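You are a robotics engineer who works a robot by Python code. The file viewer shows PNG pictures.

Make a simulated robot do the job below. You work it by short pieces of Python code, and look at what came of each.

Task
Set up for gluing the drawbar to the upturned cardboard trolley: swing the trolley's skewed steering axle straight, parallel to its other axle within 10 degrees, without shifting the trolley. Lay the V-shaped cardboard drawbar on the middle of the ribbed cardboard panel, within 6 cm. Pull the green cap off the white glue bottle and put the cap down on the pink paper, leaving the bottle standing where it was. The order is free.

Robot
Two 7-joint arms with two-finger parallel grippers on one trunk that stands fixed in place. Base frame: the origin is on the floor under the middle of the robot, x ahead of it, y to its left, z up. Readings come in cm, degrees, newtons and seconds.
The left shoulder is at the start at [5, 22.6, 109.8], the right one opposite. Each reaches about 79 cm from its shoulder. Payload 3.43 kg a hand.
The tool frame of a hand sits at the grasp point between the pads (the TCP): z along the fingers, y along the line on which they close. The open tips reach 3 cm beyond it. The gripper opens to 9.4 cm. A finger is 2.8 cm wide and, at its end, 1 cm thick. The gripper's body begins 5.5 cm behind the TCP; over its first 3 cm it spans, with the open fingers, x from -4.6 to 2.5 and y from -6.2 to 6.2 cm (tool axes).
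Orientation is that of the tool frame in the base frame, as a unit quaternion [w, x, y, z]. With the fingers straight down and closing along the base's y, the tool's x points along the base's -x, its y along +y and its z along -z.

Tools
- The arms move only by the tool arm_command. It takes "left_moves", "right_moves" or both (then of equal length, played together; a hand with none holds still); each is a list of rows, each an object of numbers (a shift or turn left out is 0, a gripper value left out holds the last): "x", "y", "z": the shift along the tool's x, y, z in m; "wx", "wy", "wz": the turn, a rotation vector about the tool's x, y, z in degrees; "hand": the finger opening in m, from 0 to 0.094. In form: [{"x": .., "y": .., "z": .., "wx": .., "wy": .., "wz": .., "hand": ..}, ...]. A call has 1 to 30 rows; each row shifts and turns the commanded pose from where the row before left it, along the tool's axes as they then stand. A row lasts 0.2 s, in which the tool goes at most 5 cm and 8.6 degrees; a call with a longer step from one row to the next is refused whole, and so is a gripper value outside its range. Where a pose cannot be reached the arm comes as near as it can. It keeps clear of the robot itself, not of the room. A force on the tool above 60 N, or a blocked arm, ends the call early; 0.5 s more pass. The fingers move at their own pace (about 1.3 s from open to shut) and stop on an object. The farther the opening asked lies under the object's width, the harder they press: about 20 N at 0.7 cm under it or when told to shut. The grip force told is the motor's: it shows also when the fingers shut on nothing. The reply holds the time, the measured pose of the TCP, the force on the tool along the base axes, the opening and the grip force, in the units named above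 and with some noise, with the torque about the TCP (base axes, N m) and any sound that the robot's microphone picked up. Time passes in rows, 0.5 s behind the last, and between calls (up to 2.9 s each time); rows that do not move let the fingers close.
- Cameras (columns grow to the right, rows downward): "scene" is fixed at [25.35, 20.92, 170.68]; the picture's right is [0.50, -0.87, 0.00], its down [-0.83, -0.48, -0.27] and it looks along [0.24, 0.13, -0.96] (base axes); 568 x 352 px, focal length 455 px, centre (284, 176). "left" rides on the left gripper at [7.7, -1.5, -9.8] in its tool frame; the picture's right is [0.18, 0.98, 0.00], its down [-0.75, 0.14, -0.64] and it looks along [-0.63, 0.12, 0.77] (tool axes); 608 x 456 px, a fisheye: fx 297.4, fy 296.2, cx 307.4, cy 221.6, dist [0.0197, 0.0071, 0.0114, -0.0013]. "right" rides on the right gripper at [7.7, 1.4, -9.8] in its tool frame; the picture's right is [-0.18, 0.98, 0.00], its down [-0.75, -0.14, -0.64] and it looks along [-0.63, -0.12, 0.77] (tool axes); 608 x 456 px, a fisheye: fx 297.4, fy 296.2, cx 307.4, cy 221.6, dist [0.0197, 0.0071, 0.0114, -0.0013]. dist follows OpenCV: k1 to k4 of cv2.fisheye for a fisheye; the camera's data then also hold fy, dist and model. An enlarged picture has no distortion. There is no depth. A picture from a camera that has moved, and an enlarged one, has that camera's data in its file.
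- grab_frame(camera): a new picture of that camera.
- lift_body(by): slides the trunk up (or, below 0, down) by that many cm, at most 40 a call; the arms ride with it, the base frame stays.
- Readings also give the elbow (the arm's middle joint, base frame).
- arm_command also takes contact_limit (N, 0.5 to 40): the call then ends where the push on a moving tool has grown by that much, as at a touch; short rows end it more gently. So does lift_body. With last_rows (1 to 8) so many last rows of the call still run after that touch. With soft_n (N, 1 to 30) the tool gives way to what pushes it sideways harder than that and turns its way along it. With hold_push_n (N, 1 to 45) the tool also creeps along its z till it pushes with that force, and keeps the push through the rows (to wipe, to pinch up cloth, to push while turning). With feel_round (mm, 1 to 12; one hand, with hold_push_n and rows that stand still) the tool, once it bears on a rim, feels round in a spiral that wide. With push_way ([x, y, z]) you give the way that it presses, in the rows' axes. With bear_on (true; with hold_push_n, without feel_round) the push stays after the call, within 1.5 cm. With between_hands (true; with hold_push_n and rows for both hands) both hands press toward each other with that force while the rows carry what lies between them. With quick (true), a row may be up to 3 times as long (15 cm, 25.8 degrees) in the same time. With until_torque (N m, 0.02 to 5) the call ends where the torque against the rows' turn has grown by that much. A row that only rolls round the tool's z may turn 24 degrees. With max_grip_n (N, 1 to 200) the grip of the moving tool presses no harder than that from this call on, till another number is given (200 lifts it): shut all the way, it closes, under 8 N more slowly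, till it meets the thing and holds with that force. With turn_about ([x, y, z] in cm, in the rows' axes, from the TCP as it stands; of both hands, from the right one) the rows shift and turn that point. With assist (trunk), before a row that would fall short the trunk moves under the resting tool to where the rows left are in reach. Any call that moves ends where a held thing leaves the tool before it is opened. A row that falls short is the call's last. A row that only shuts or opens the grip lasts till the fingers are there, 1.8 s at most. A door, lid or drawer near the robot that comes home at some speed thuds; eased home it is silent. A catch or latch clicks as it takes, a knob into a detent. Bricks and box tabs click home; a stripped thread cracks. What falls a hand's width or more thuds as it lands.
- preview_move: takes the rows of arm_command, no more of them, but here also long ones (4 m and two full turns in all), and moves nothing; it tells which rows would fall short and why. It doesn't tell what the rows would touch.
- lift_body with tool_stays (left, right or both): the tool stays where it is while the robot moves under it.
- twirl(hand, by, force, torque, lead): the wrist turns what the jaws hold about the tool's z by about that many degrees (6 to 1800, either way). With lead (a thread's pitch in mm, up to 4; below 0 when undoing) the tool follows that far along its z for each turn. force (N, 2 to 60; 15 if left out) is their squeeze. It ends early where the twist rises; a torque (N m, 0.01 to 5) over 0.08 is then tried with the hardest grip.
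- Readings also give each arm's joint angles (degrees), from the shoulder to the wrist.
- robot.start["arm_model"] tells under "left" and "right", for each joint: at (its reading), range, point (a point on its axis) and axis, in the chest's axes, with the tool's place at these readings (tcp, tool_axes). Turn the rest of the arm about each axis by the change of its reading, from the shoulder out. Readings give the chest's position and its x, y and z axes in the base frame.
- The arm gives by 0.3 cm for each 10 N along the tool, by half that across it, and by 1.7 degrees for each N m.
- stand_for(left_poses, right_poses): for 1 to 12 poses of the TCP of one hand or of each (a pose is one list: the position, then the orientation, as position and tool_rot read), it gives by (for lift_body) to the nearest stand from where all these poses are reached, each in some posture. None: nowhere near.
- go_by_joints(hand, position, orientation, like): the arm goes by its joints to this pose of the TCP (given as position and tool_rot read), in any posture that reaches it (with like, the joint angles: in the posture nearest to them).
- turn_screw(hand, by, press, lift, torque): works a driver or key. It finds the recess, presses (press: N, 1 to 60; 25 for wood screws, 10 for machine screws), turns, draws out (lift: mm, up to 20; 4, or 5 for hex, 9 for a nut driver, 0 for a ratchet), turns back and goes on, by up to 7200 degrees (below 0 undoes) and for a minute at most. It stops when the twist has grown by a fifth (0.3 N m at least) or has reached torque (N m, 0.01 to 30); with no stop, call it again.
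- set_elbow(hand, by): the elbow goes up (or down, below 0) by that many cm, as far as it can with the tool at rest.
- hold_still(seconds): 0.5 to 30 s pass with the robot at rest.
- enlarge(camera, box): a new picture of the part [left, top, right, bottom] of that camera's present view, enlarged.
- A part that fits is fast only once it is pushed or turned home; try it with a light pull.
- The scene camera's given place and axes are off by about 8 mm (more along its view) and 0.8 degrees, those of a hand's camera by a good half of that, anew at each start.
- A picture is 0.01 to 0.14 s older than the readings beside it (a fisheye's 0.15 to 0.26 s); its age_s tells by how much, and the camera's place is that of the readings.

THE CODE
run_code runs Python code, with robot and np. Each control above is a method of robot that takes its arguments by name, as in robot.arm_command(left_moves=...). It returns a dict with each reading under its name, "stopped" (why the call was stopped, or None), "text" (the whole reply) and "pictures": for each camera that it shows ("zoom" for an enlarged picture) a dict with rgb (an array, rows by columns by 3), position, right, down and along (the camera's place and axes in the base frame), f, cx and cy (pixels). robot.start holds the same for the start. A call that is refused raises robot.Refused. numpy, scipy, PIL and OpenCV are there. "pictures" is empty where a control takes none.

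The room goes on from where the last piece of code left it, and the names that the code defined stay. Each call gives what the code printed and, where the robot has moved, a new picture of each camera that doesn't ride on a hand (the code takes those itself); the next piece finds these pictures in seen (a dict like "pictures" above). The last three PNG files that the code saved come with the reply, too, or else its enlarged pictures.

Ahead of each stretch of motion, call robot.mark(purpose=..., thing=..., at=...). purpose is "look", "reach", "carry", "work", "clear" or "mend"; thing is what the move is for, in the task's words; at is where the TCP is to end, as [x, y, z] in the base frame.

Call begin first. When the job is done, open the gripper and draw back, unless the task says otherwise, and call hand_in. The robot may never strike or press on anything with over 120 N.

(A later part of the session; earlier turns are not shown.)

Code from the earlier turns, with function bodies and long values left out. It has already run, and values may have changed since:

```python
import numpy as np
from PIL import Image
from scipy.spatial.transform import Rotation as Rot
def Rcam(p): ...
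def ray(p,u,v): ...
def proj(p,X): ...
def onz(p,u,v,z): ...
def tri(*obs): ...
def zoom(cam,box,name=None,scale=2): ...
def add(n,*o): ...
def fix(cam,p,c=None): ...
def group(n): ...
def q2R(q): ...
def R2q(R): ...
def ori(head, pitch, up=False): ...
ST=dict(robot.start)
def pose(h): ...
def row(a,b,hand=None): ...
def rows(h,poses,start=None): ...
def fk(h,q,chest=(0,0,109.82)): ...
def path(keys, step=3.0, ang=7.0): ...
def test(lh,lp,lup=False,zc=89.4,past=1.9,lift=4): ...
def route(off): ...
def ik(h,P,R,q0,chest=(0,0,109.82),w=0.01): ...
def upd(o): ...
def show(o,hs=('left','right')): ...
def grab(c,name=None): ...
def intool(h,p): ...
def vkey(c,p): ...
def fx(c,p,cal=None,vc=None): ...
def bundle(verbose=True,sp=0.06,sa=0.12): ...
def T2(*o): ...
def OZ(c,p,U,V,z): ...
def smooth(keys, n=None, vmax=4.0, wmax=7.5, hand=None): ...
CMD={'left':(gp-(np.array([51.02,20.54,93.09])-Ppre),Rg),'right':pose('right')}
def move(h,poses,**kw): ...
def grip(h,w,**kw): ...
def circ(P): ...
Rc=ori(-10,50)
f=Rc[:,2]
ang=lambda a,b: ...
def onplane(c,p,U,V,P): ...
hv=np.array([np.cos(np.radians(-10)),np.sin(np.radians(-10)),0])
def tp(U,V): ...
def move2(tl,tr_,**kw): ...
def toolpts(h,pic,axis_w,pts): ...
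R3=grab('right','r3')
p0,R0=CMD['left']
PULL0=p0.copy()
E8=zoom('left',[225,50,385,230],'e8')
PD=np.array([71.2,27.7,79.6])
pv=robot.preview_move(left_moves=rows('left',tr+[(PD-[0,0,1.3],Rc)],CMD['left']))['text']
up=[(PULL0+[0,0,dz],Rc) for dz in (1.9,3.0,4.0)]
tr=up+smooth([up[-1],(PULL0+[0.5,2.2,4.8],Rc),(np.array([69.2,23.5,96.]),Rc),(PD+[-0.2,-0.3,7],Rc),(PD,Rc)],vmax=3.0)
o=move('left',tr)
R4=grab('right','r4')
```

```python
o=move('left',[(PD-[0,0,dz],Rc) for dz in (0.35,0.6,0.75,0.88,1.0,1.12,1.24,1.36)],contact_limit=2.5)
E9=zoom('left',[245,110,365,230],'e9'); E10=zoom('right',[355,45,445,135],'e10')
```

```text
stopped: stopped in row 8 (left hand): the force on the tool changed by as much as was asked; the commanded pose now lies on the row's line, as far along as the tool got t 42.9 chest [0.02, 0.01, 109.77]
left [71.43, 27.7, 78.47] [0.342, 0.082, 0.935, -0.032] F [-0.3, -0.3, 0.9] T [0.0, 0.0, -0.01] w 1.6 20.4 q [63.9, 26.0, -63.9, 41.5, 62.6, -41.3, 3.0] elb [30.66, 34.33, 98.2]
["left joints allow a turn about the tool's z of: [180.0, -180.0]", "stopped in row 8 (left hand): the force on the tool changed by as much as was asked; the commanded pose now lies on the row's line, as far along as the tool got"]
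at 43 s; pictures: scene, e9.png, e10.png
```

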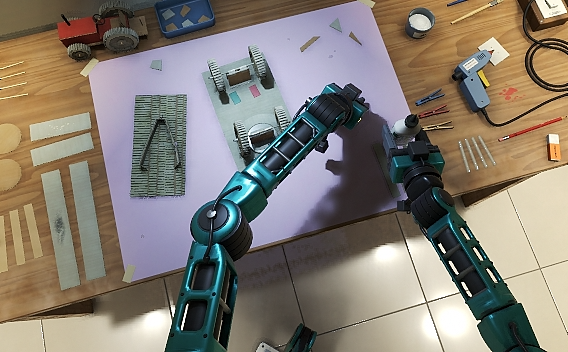

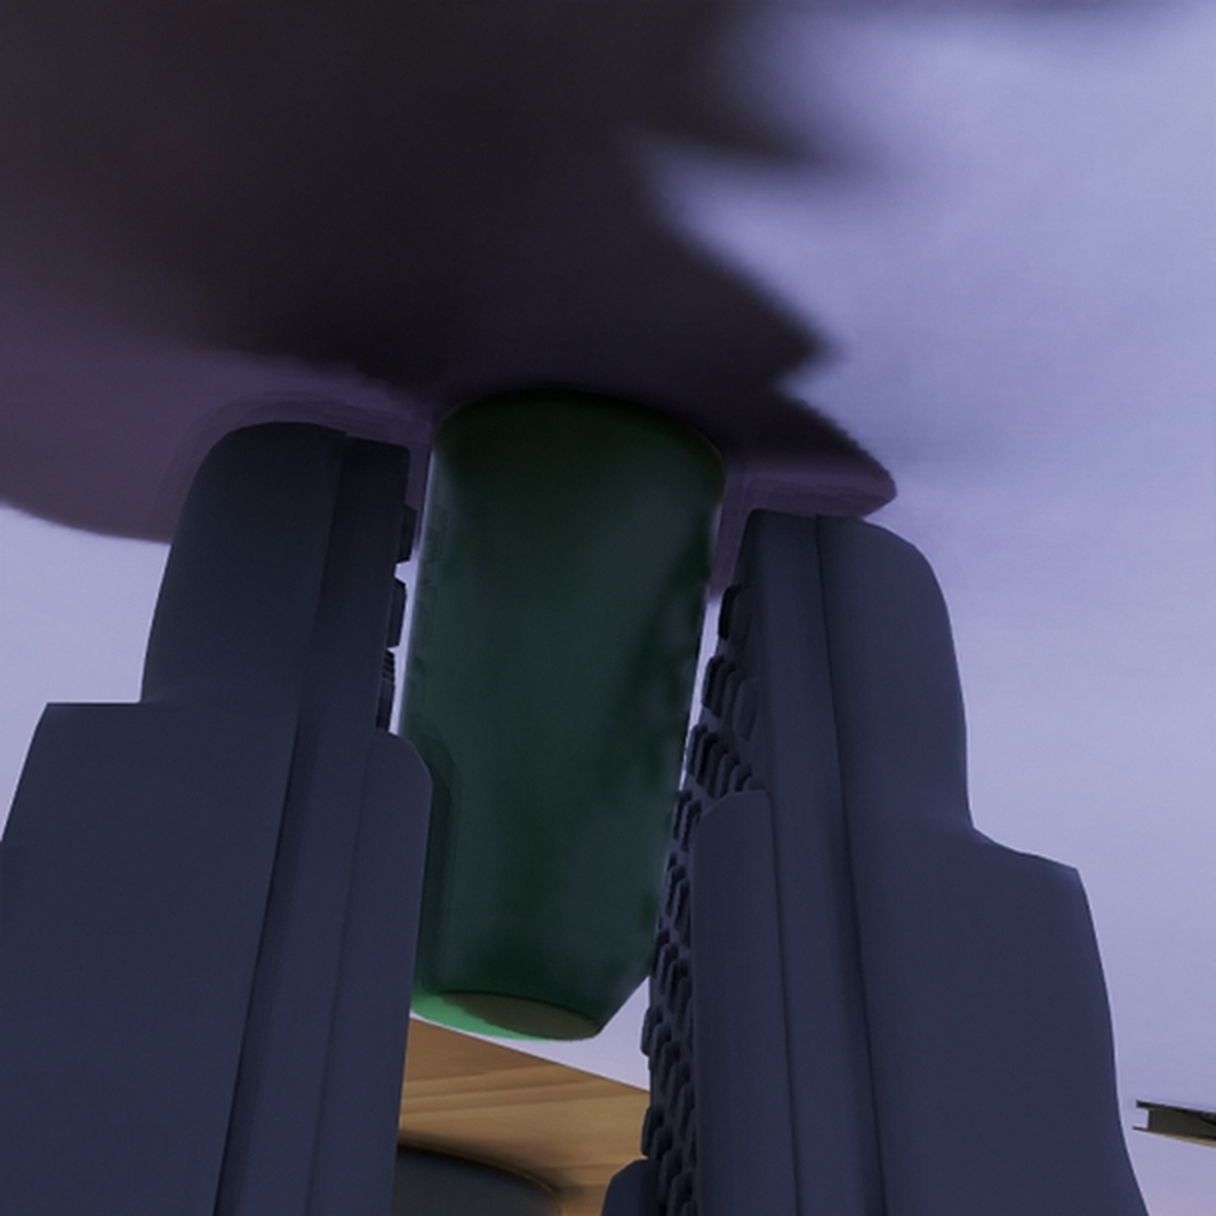

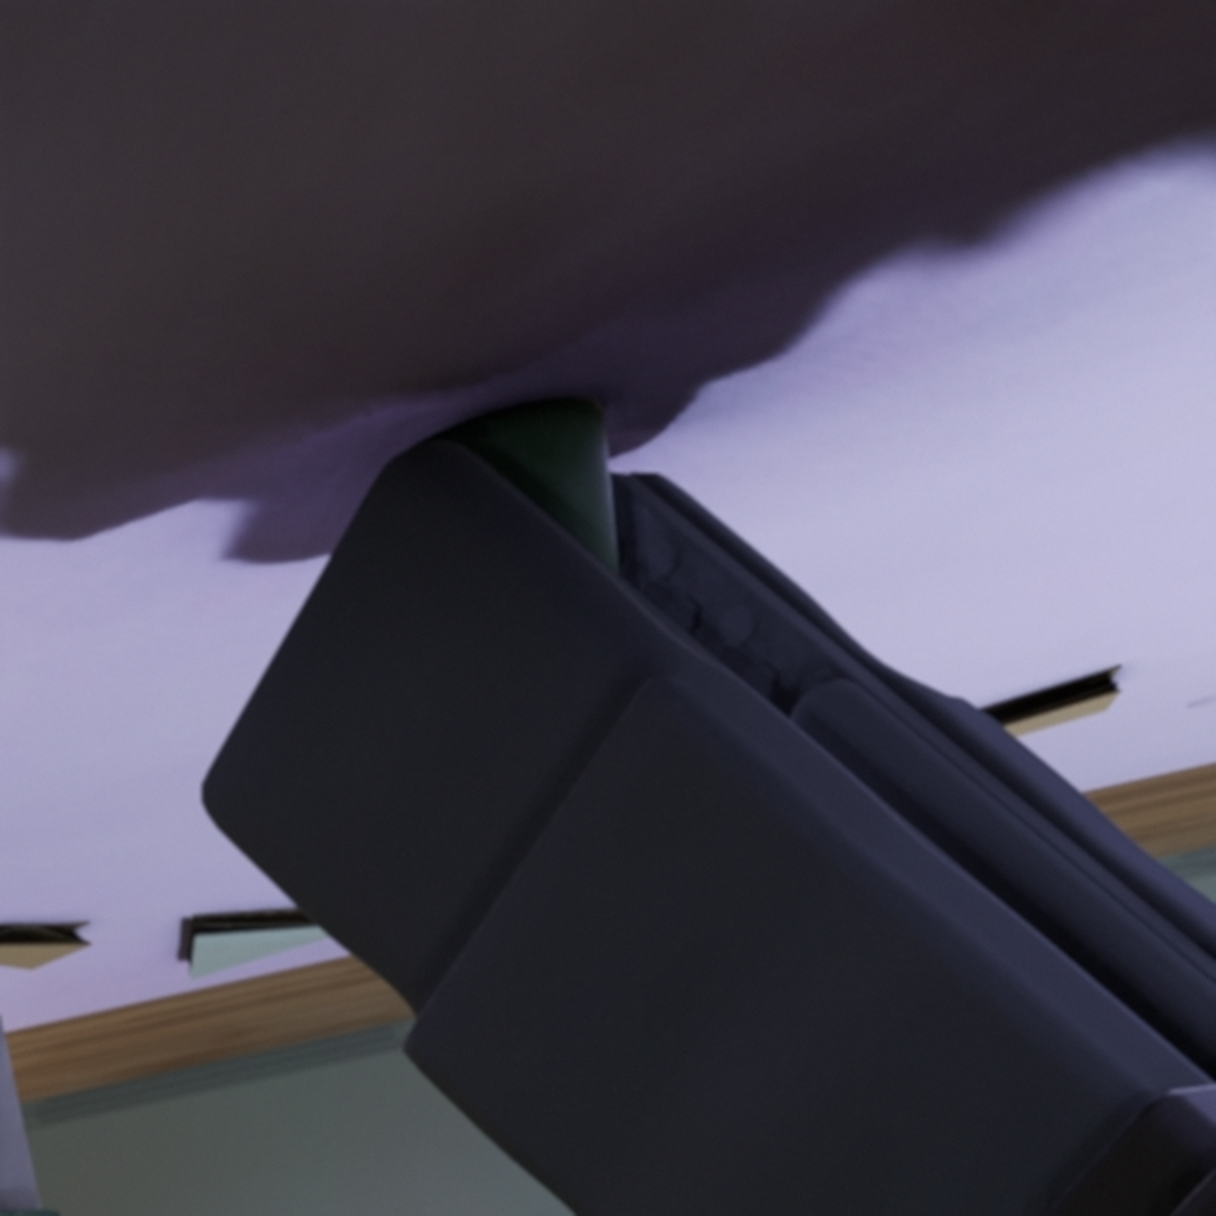

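```python
gcol=np.array([67.68,15.0,90.4])+0.9*hv-3*f; prec=gcol-4.5*f+[0,0,0.6]; print(gcol,prec)
p0=CMD['left'][0]
tr=smooth([(p0,Rc),(p0+[-0.5,0,4.5],Rc),(np.array([67.5,25,92.]),Rc),(np.array([64.8,19.5,96.6]),Rc),(prec,Rc)],vmax=3.3,hand=4.4)
pv=robot.preview_move(left_moves=rows('left',tr+[(gcol,Rc,4.4),(gcol,Rc,2.5)],CMD['left']))['text']; print(len(tr),pv)
if pv.startswith('every'):
    robot.mark(purpose='clear',thing='green cap',at=list(map(float,p0+[-0.5,0,4.5])))
    o=grip('left',4.0)
    robot.mark(purpose='reach',thing='white glue bottle',at=list(map(float,gcol)))
    o=move('left',tr)
    L17=grab('left','l17'); J1=zoom('left',[225,30,385,200],'j1')
```

```text
[66.67 15.18 92.7 ] [63.82 15.68 96.75]
10 every row is in reach
stopped: None t 43.6 chest [0.03, 0.01, 109.77]
left [71.43, 27.71, 78.45] [0.342, 0.082, 0.935, -0.032] F [-0.2, -0.1, 0.4] T [-0.03, 0.0, -0.04] w 4.0 0.1 q [63.9, 26.0, -63.9, 41.5, 62.6, -41.3, 3.0] elb [30.57, 34.45, 98.13]
["left joints allow a turn about the tool's z of: [180.0, -180.0]"]
stopped: None t 46.0 chest [-0.01, -0.15, 109.49]
left [63.83, 15.72, 96.85] [0.339, 0.083, 0.937, -0.028] F [0.2, -0.4, 0.5] T [0.02, 0.02, -0.01] w 4.39 0.1 q [75.8, 32.4, -64.7, 84.2, 51.8, -73.7, 37.2] elb [31.13, 37.51, 104.02]
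["left joints allow a turn about the tool's z of: [220.0, -190.0]"]
at 46 s; pictures: scene, l17.png, j1.png
```

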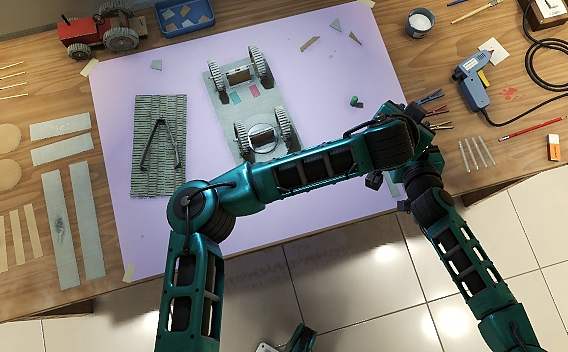

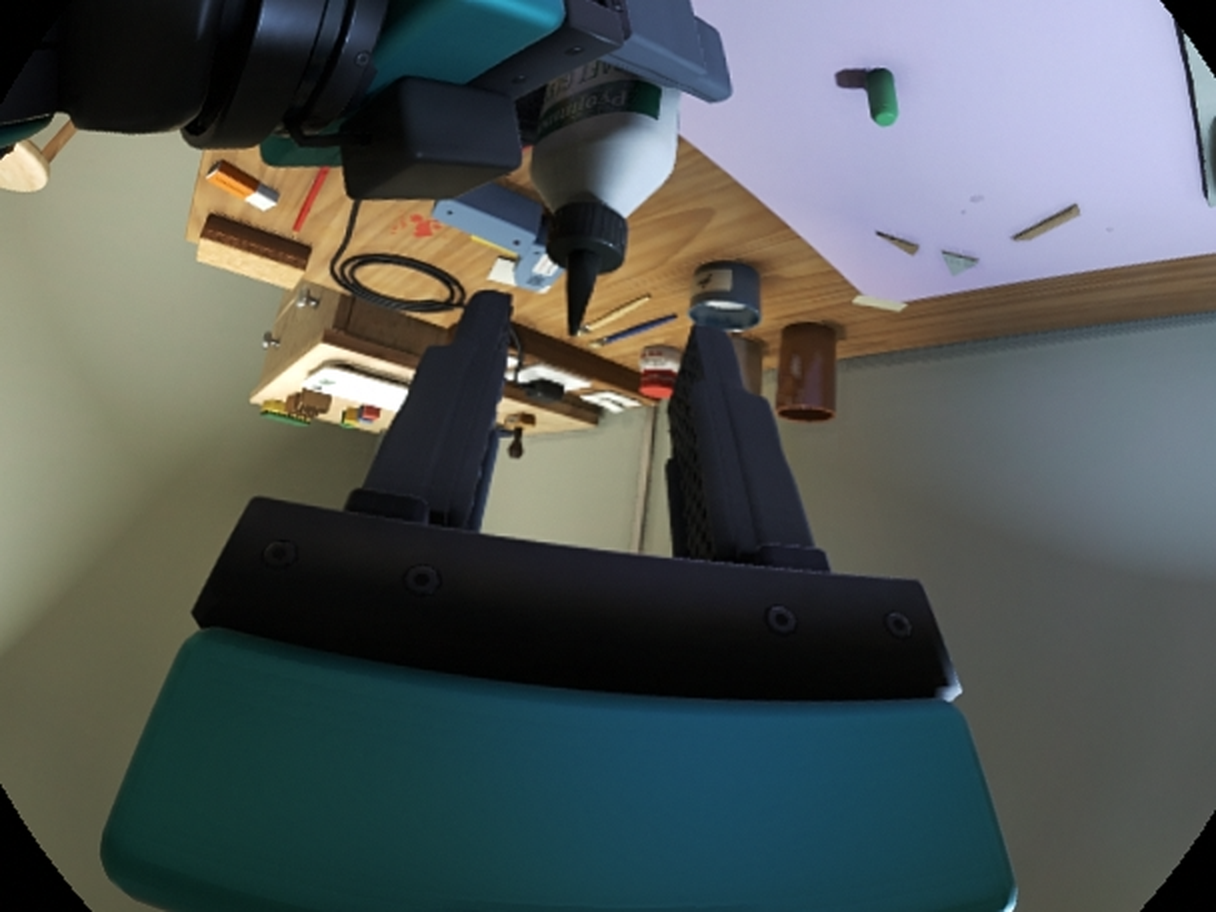

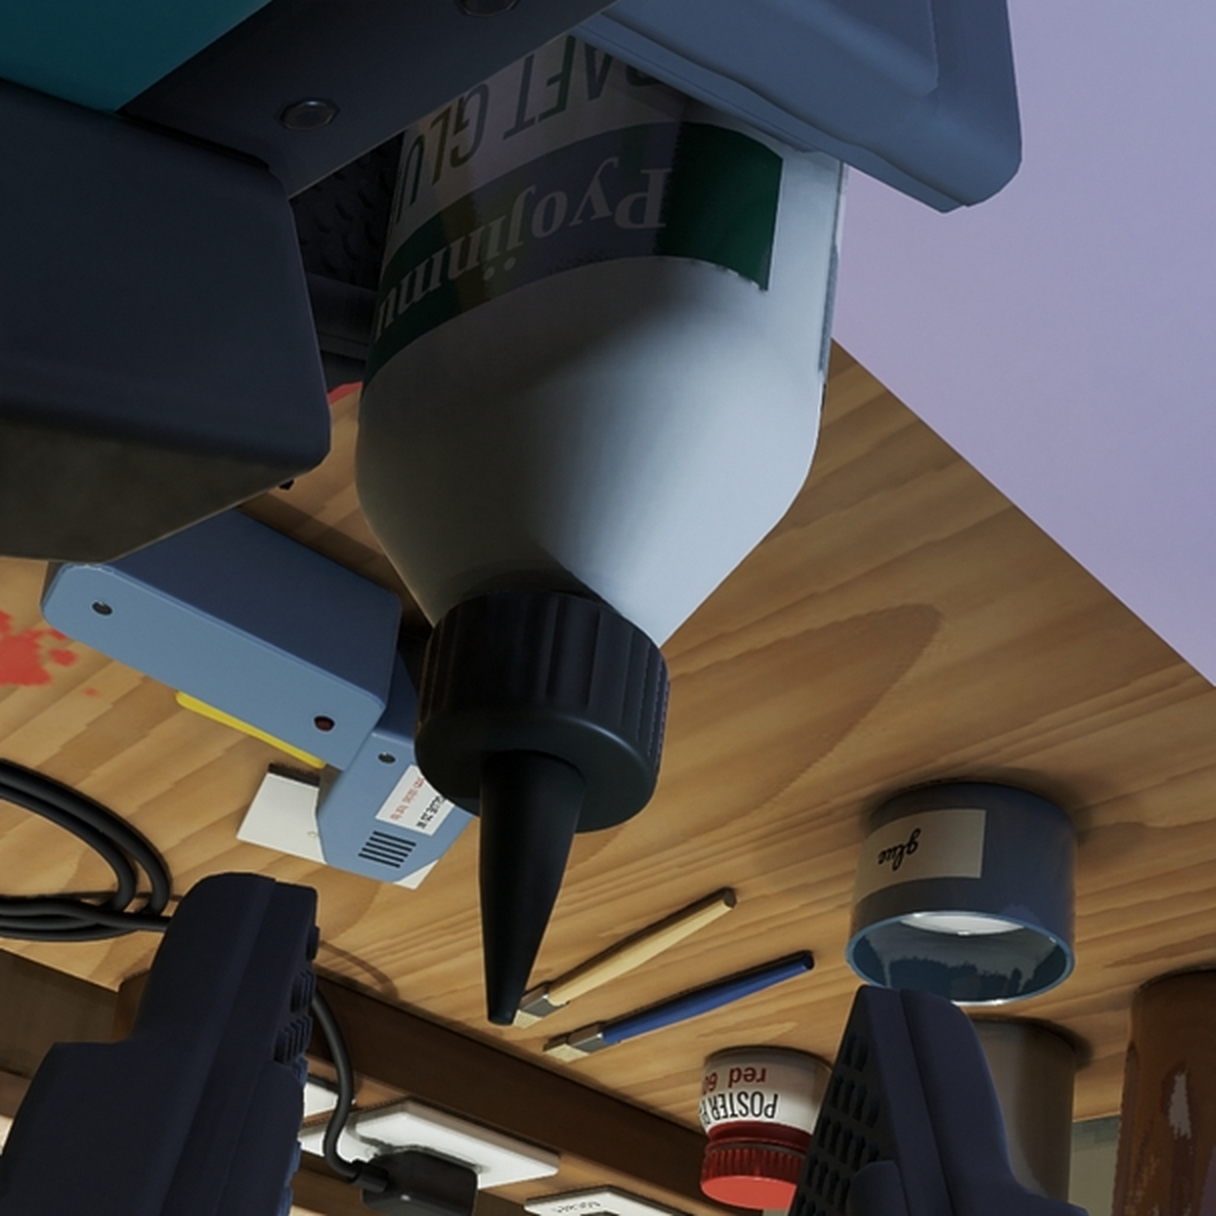

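```python
ax,P=toolpts('left',J1,[67.68,15.0,90.0],[(415,745),(657,775),(429,645),(669,680),(487,1018),(516,1020)])
p,Rt=pose('left'); print(ax); M=(P[::2]+P[1::2])/2; print(M, np.linalg.norm(P[::2]-P[1::2],axis=1)); print(M@Rt.T+p)
print('cmd vs meas',CMD['left'][0],p,np.degrees(Rot.from_matrix(CMD['left'][1].T@Rt).as_rotvec()))
```

```text
[ 1.37 -0.06  7.77]
[[ 1.03 -0.61  7.37]
 [ 1.74 -0.62  8.22]
 [-0.78 -0.59  5.19]] [2.51 2.52 0.29]
[[67.59 14.46 90.53]
 [67.59 14.45 89.42]
 [67.59 14.47 93.36]]
cmd vs meas [63.82 15.68 96.75] [63.83 15.72 96.85] [-0.14  0.24  0.17]
at 46 s; pictures: none, as the robot has not moved
```

```python
print(ST['right_position'],ST['right_tool_rot'],ST['right_grip_width'],ST['right_wrist_force'],J1['position'],J1['age_s'])
J2=zoom('left',[225,30,385,200],'j2'); print(J2['position'],J2['age_s']); R5=grab('right','r5'); print(R5['position'],R4['position'],R3['position'])
ax,P=toolpts('left',E8,[67.68,15.0,90.0],[(478,570),(768,600)]); print(P.mean(0))
```

```text
[66.77, 14.23, 83.71] [0.492, -0.256, 0.817, 0.157] 5.55 [-0.1, 0.2, 0.5] [51.53 16.15 99.34] 0.199
[51.53 16.15 99.34] 0.199
[55.88  8.38 81.53] [55.88  8.37 81.54] [55.89  8.39 81.53]
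[1.13 0.29 7.48]
at 46 s; pictures: j2.png, r5.png
```

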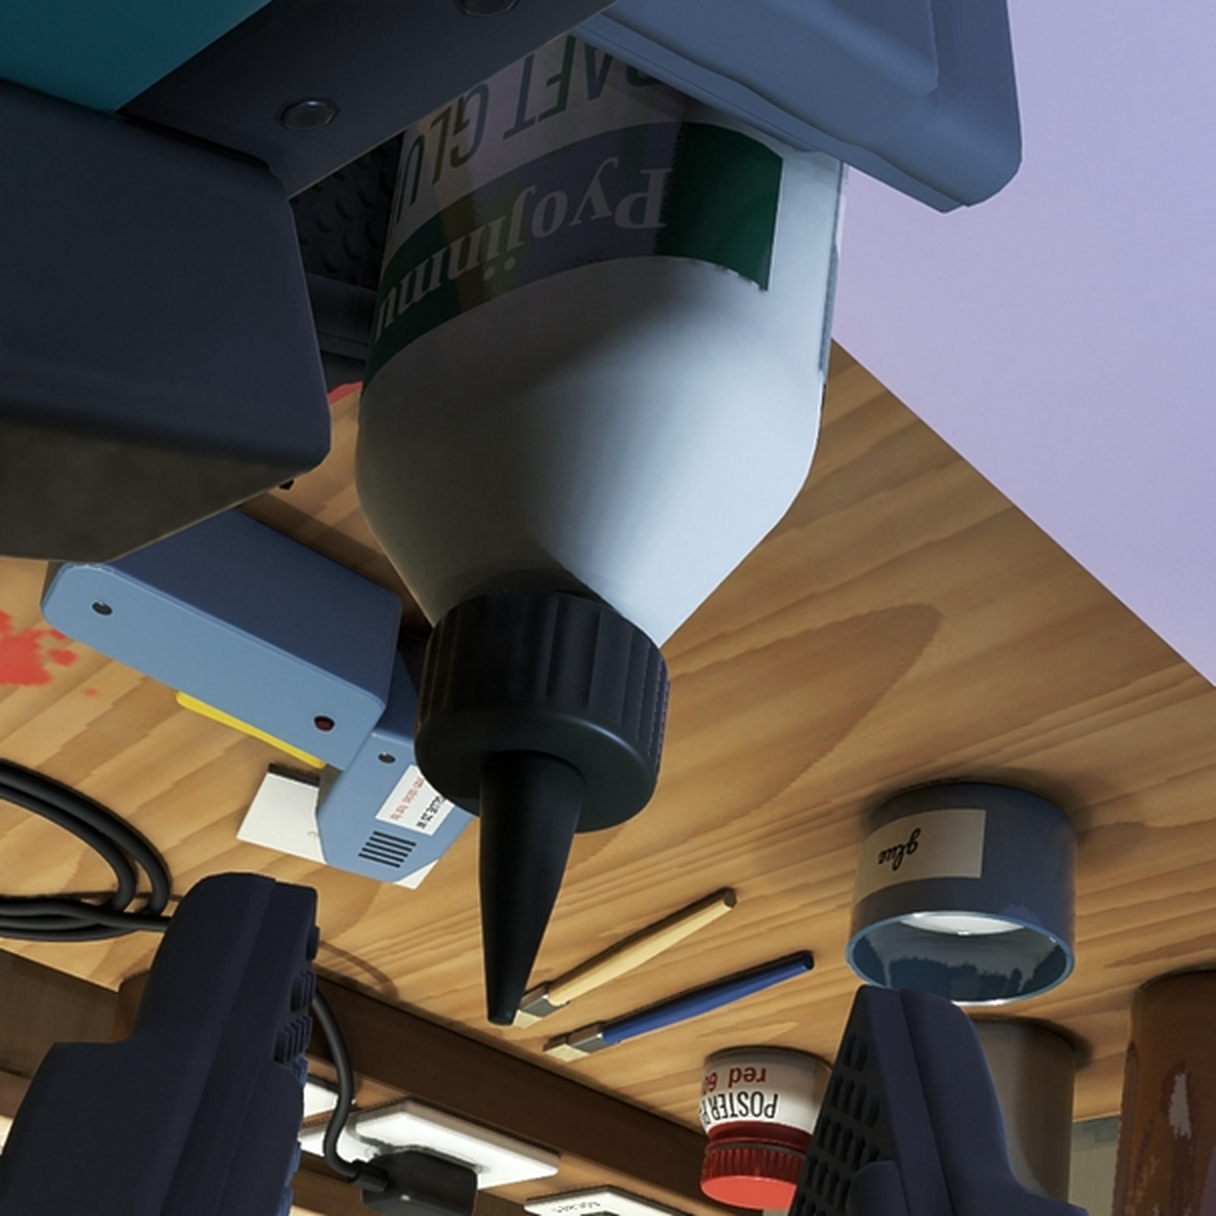

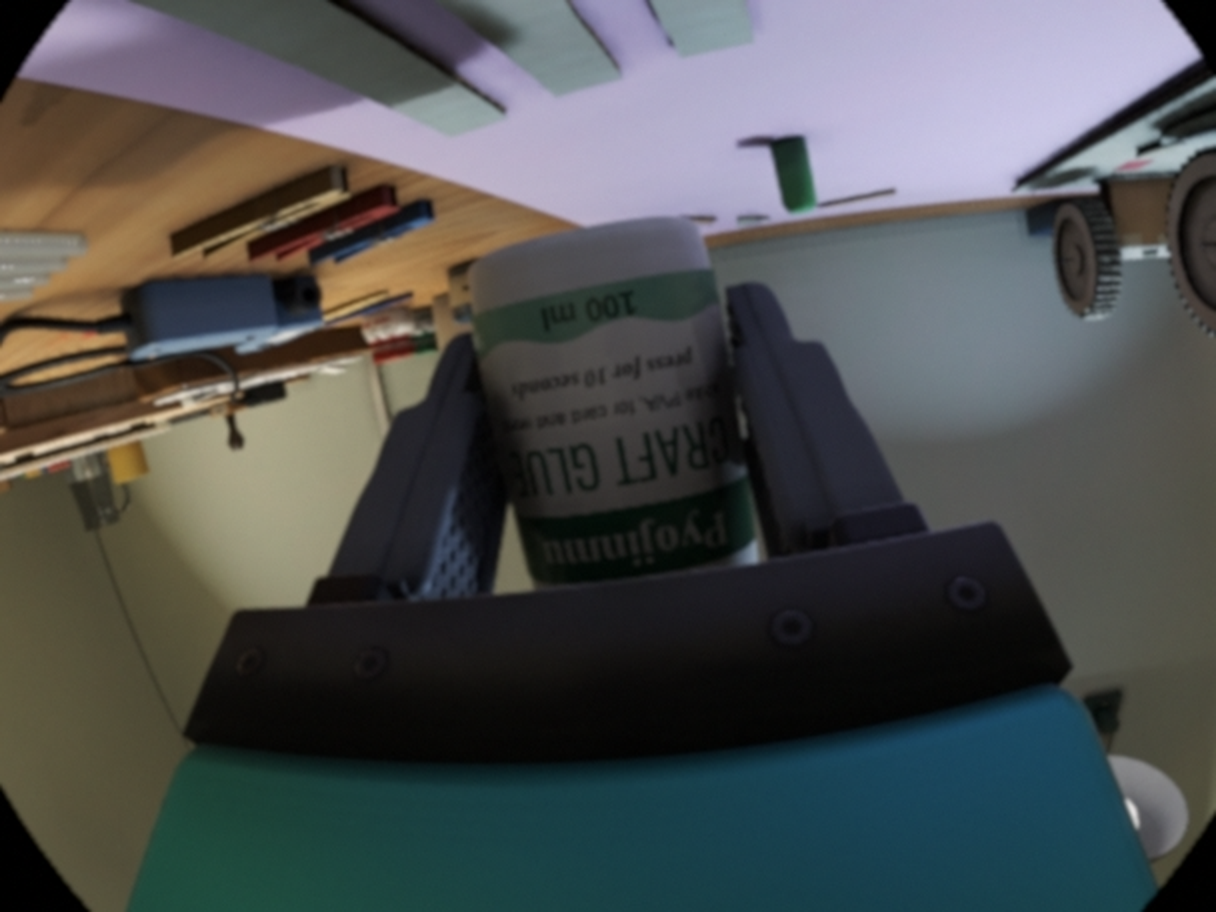

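```python
p0,R0=CMD['left']; tgt=p0+R0@np.array([0.42,-0.55,5.05])
robot.mark(purpose='reach',thing='white glue bottle',at=list(map(float,tgt)))
o=move('left',smooth([CMD['left'],(tgt,R0)],n=6,hand=4.0))
J3=zoom('left',[225,90,385,230],'j3')
```

```text
stopped: None t 47.6 chest [-0.02, -0.14, 109.51]
left [66.65, 14.45, 92.49] [0.339, 0.083, 0.937, -0.028] F [-0.6, 0.3, -0.4] T [0.0, 0.0, 0.01] w 4.03 0.0 q [74.0, 27.4, -67.7, 74.5, 49.8, -66.6, 35.3] elb [31.72, 35.04, 102.63]
["left joints allow a turn about the tool's z of: [220.0, -190.0]"]
at 48 s; pictures: scene, j3.png
```

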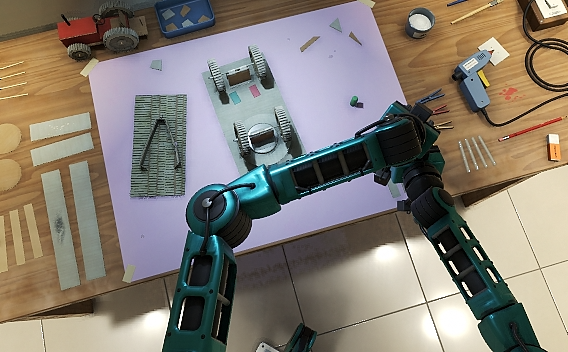

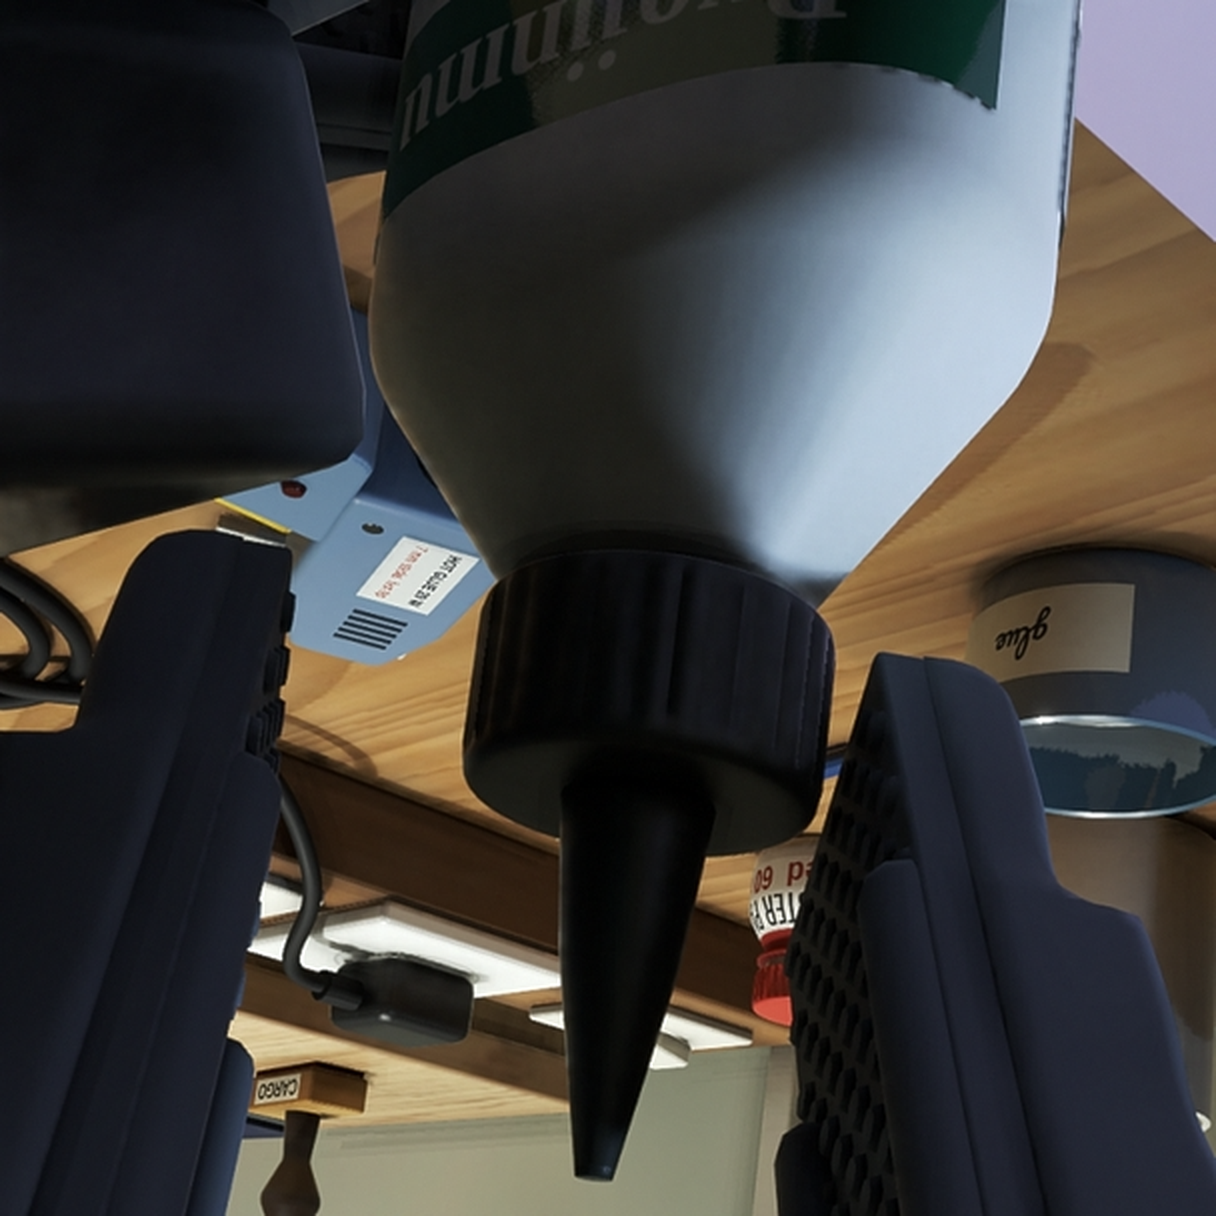

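```python
ax,P=toolpts('left',J3,[67.68,15.0,90.0],[(463,755),(824,795),(483,610),(834,655),(575,1172),(614,1177)])
p,Rt=pose('left'); print(ax); M=(P[::2]+P[1::2])/2; print(M, np.linalg.norm(P[::2]-P[1::2],axis=1)); print(M@Rt.T+p)
```

```text
[0.89 0.71 2.5 ]
[[ 0.59  0.55  2.14]
 [ 1.27  0.53  2.96]
 [-1.23  0.56 -0.04]] [2.57 2.53 0.27]
[[67.65 14.84 90.47]
 [67.65 14.82 89.4 ]
 [67.65 14.84 93.32]]
at 48 s; pictures: none, as the robot has not moved
```

```python
p0,R0=CMD['left']; tgt=p0+R0[:,1]*0.57+[0,0,0.08]
o=move('left',[(tgt-R0[:,1]*0.2,R0,4.0),(tgt,R0,3.6),(tgt,R0,3.3),(tgt,R0,0.0)],max_grip_n=18); show(o,('right',))
J4=zoom('left',[225,90,385,230],'j4')
```

```text
stopped: None t 48.9 chest [-0.02, -0.14, 109.51]
left [66.66, 14.99, 92.38] [0.339, 0.083, 0.937, -0.028] F [-0.1, -0.5, 0.7] T [-0.03, -0.03, 0.0] w 2.37 16.3 q [73.9, 28.1, -67.4, 74.7, 50.2, -66.5, 34.8] elb [31.86, 34.98, 102.45]
["left joints allow a turn about the tool's z of: [220.0, -190.0]"]
stopped: None t 48.9 chest [-0.02, -0.14, 109.51]
right [66.77, 14.24, 83.71] [0.492, -0.256, 0.817, 0.157] F [-0.4, 0.6, 0.6] T [-0.04, 0.01, -0.02] w 5.51 14.9 q [74.9, -9.7, -102.1, 38.3, -141.7, 17.0, -124.3] elb [33.65, -15.38, 101.43]
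["left joints allow a turn about the tool's z of: [220.0, -190.0]"]
at 49 s; pictures: scene, j4.png
```

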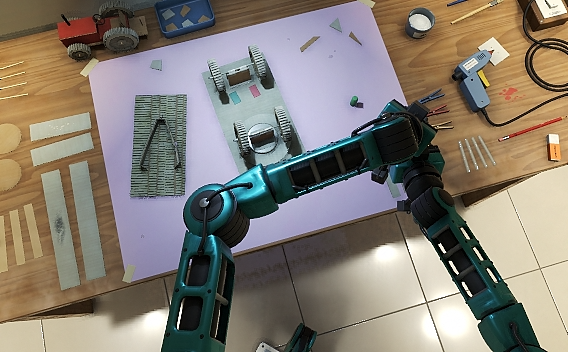

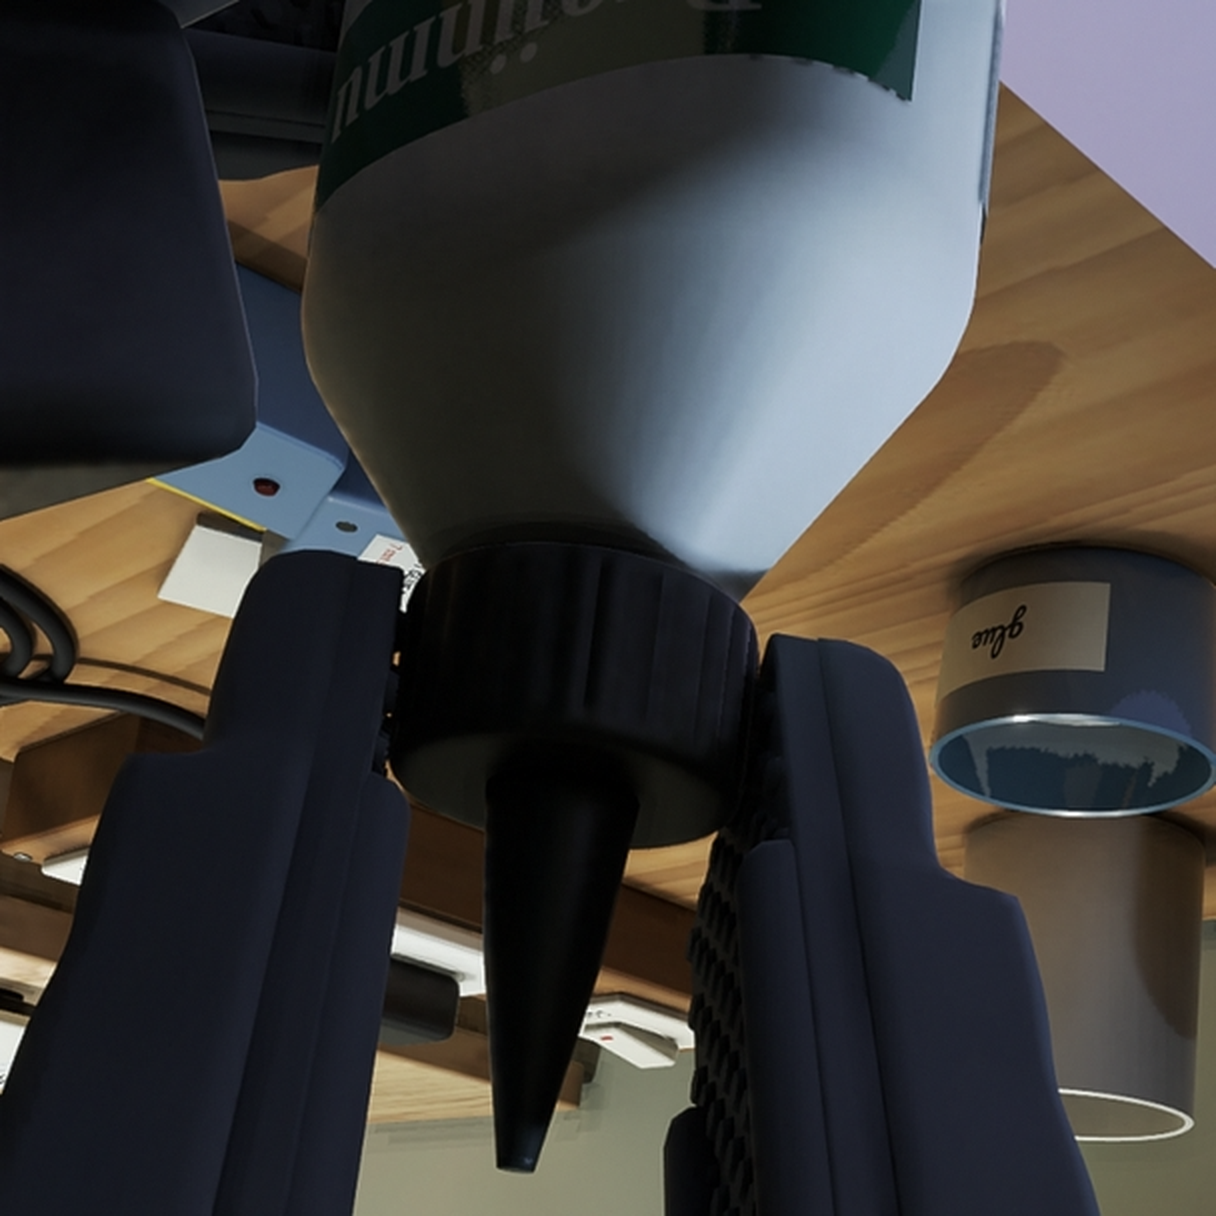

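```python
robot.mark(purpose='clear',thing='white glue bottle (right hand lets go)',at=[55.0,7.0,92.0])
o=grip('right',8.0); show(o,('left',))
J5=zoom('left',[225,90,385,230],'j5')
pL,RL=CMD['left']; HOME=pL+[7.76,4.74,-4.45]
pR,RR=CMD['right']
trR=smooth([CMD['right'],(pR-RR[:,2]*5,ori(35,31)),(np.array([55.,7,93.]),ori(32,50))],hand=8.0,n=10)
trL=smooth([CMD['left'],(pL+[5.5,3.4,-0.6],RL),(HOME+[0,0,1.0],RL)],n=10)
print(robot.preview_move(left_moves=rows('left',trL+[(HOME,RL)],CMD['left']),right_moves=rows('right',trR+trR[-1:],CMD['right']))['text'],len(trL),len(trR))
```

```text
stopped: None t 49.7 chest [-0.02, -0.14, 109.51]
right [66.78, 14.25, 83.72] [0.49, -0.258, 0.817, 0.158] F [0.2, 0.2, 1.0] T [0.01, 0.01, -0.03] w 7.98 0.0 q [74.9, -9.8, -102.1, 38.2, -141.7, 17.0, -124.3] elb [33.65, -15.38, 101.43]
["right joints allow a turn about the tool's z of: [350.0, -110.0]"]
stopped: None t 49.7 chest [-0.02, -0.14, 109.51]
left [66.74, 15.16, 92.46] [0.339, 0.083, 0.937, -0.028] F [0.0, -0.2, -0.2] T [0.01, -0.01, -0.01] w 2.4 16.3 q [73.8, 28.1, -67.4, 74.6, 50.2, -66.5, 34.7] elb [31.86, 34.98, 102.45]
["right joints allow a turn about the tool's z of: [350.0, -110.0]"]
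every row is in reach 10 10
at 50 s; pictures: scene, j5.png
```

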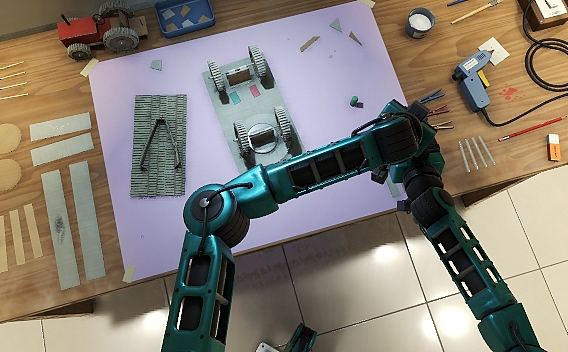

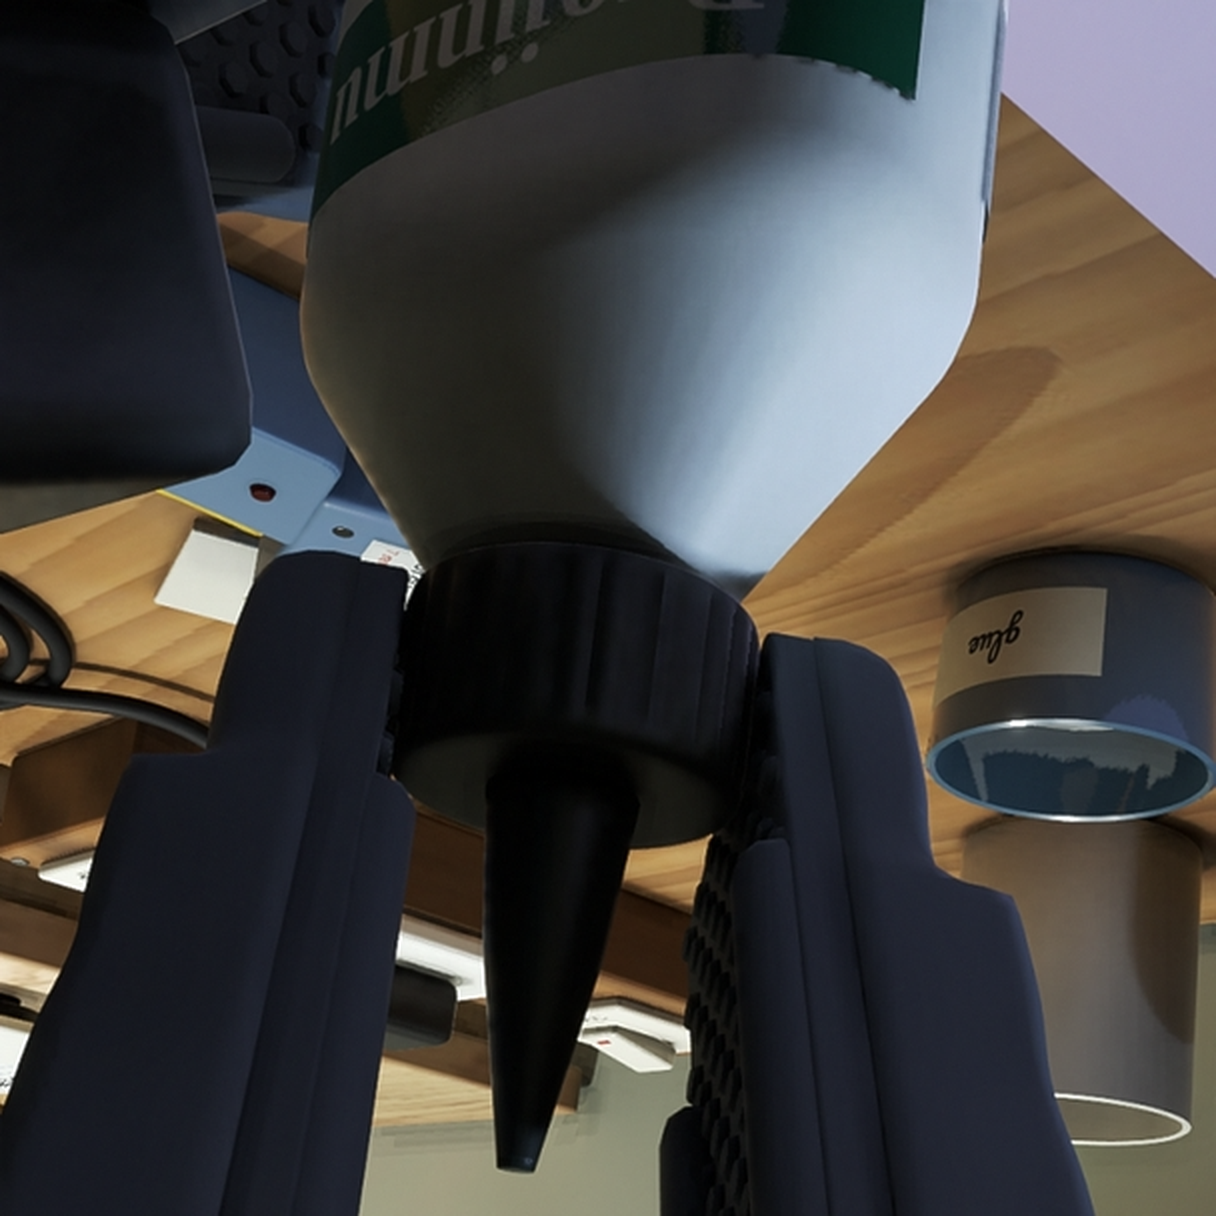

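```python
robot.mark(purpose='carry',thing='white glue bottle',at=list(map(float,HOME)))
o=move2(trL,trR)
J6=zoom('left',[225,90,385,230]); L18=grab('left','l18'); R6=grab('right','r6')
ax,P=toolpts('left',J6,[75.41,19.6,86.5],[(388,748),(747,790),(497,1166),(537,1170)]); p,Rt=pose('left'); M=(P[::2]+P[1::2])/2; print(M@Rt.T+p)
Image.fromarray(np.hstack([J5['rgb'],J6['rgb']])).save('cmp.png')
```

```text
stopped: None t 52.2 chest [-0.02, -0.14, 109.51]
left [74.31, 19.85, 89.09] [0.339, 0.083, 0.937, -0.028] F [-0.3, 0.5, -0.2] T [0.01, 0.0, -0.01] w 2.4 16.3 q [75.9, 16.8, -64.0, 39.3, 57.5, -53.5, 10.8] elb [33.98, 29.63, 103.29]
right [55.1, 6.81, 92.93] [0.33, -0.26, 0.902, 0.099] F [-0.3, 0.2, 0.1] T [-0.02, 0.01, -0.03] w 7.98 0.0 q [93.8, 12.9, -98.9, 88.0, -118.0, 54.4, -125.0] elb [35.07, -27.59, 111.01]
["left joints allow a turn about the tool's z of: [180.0, -170.0]", "right joints allow a turn about the tool's z of: [340.0, -60.0]"]
[[75.43 19.69 87.04]
 [75.43 19.7  89.92]]
at 52 s; pictures: scene, l18.png, r6.png, cmp.png
```

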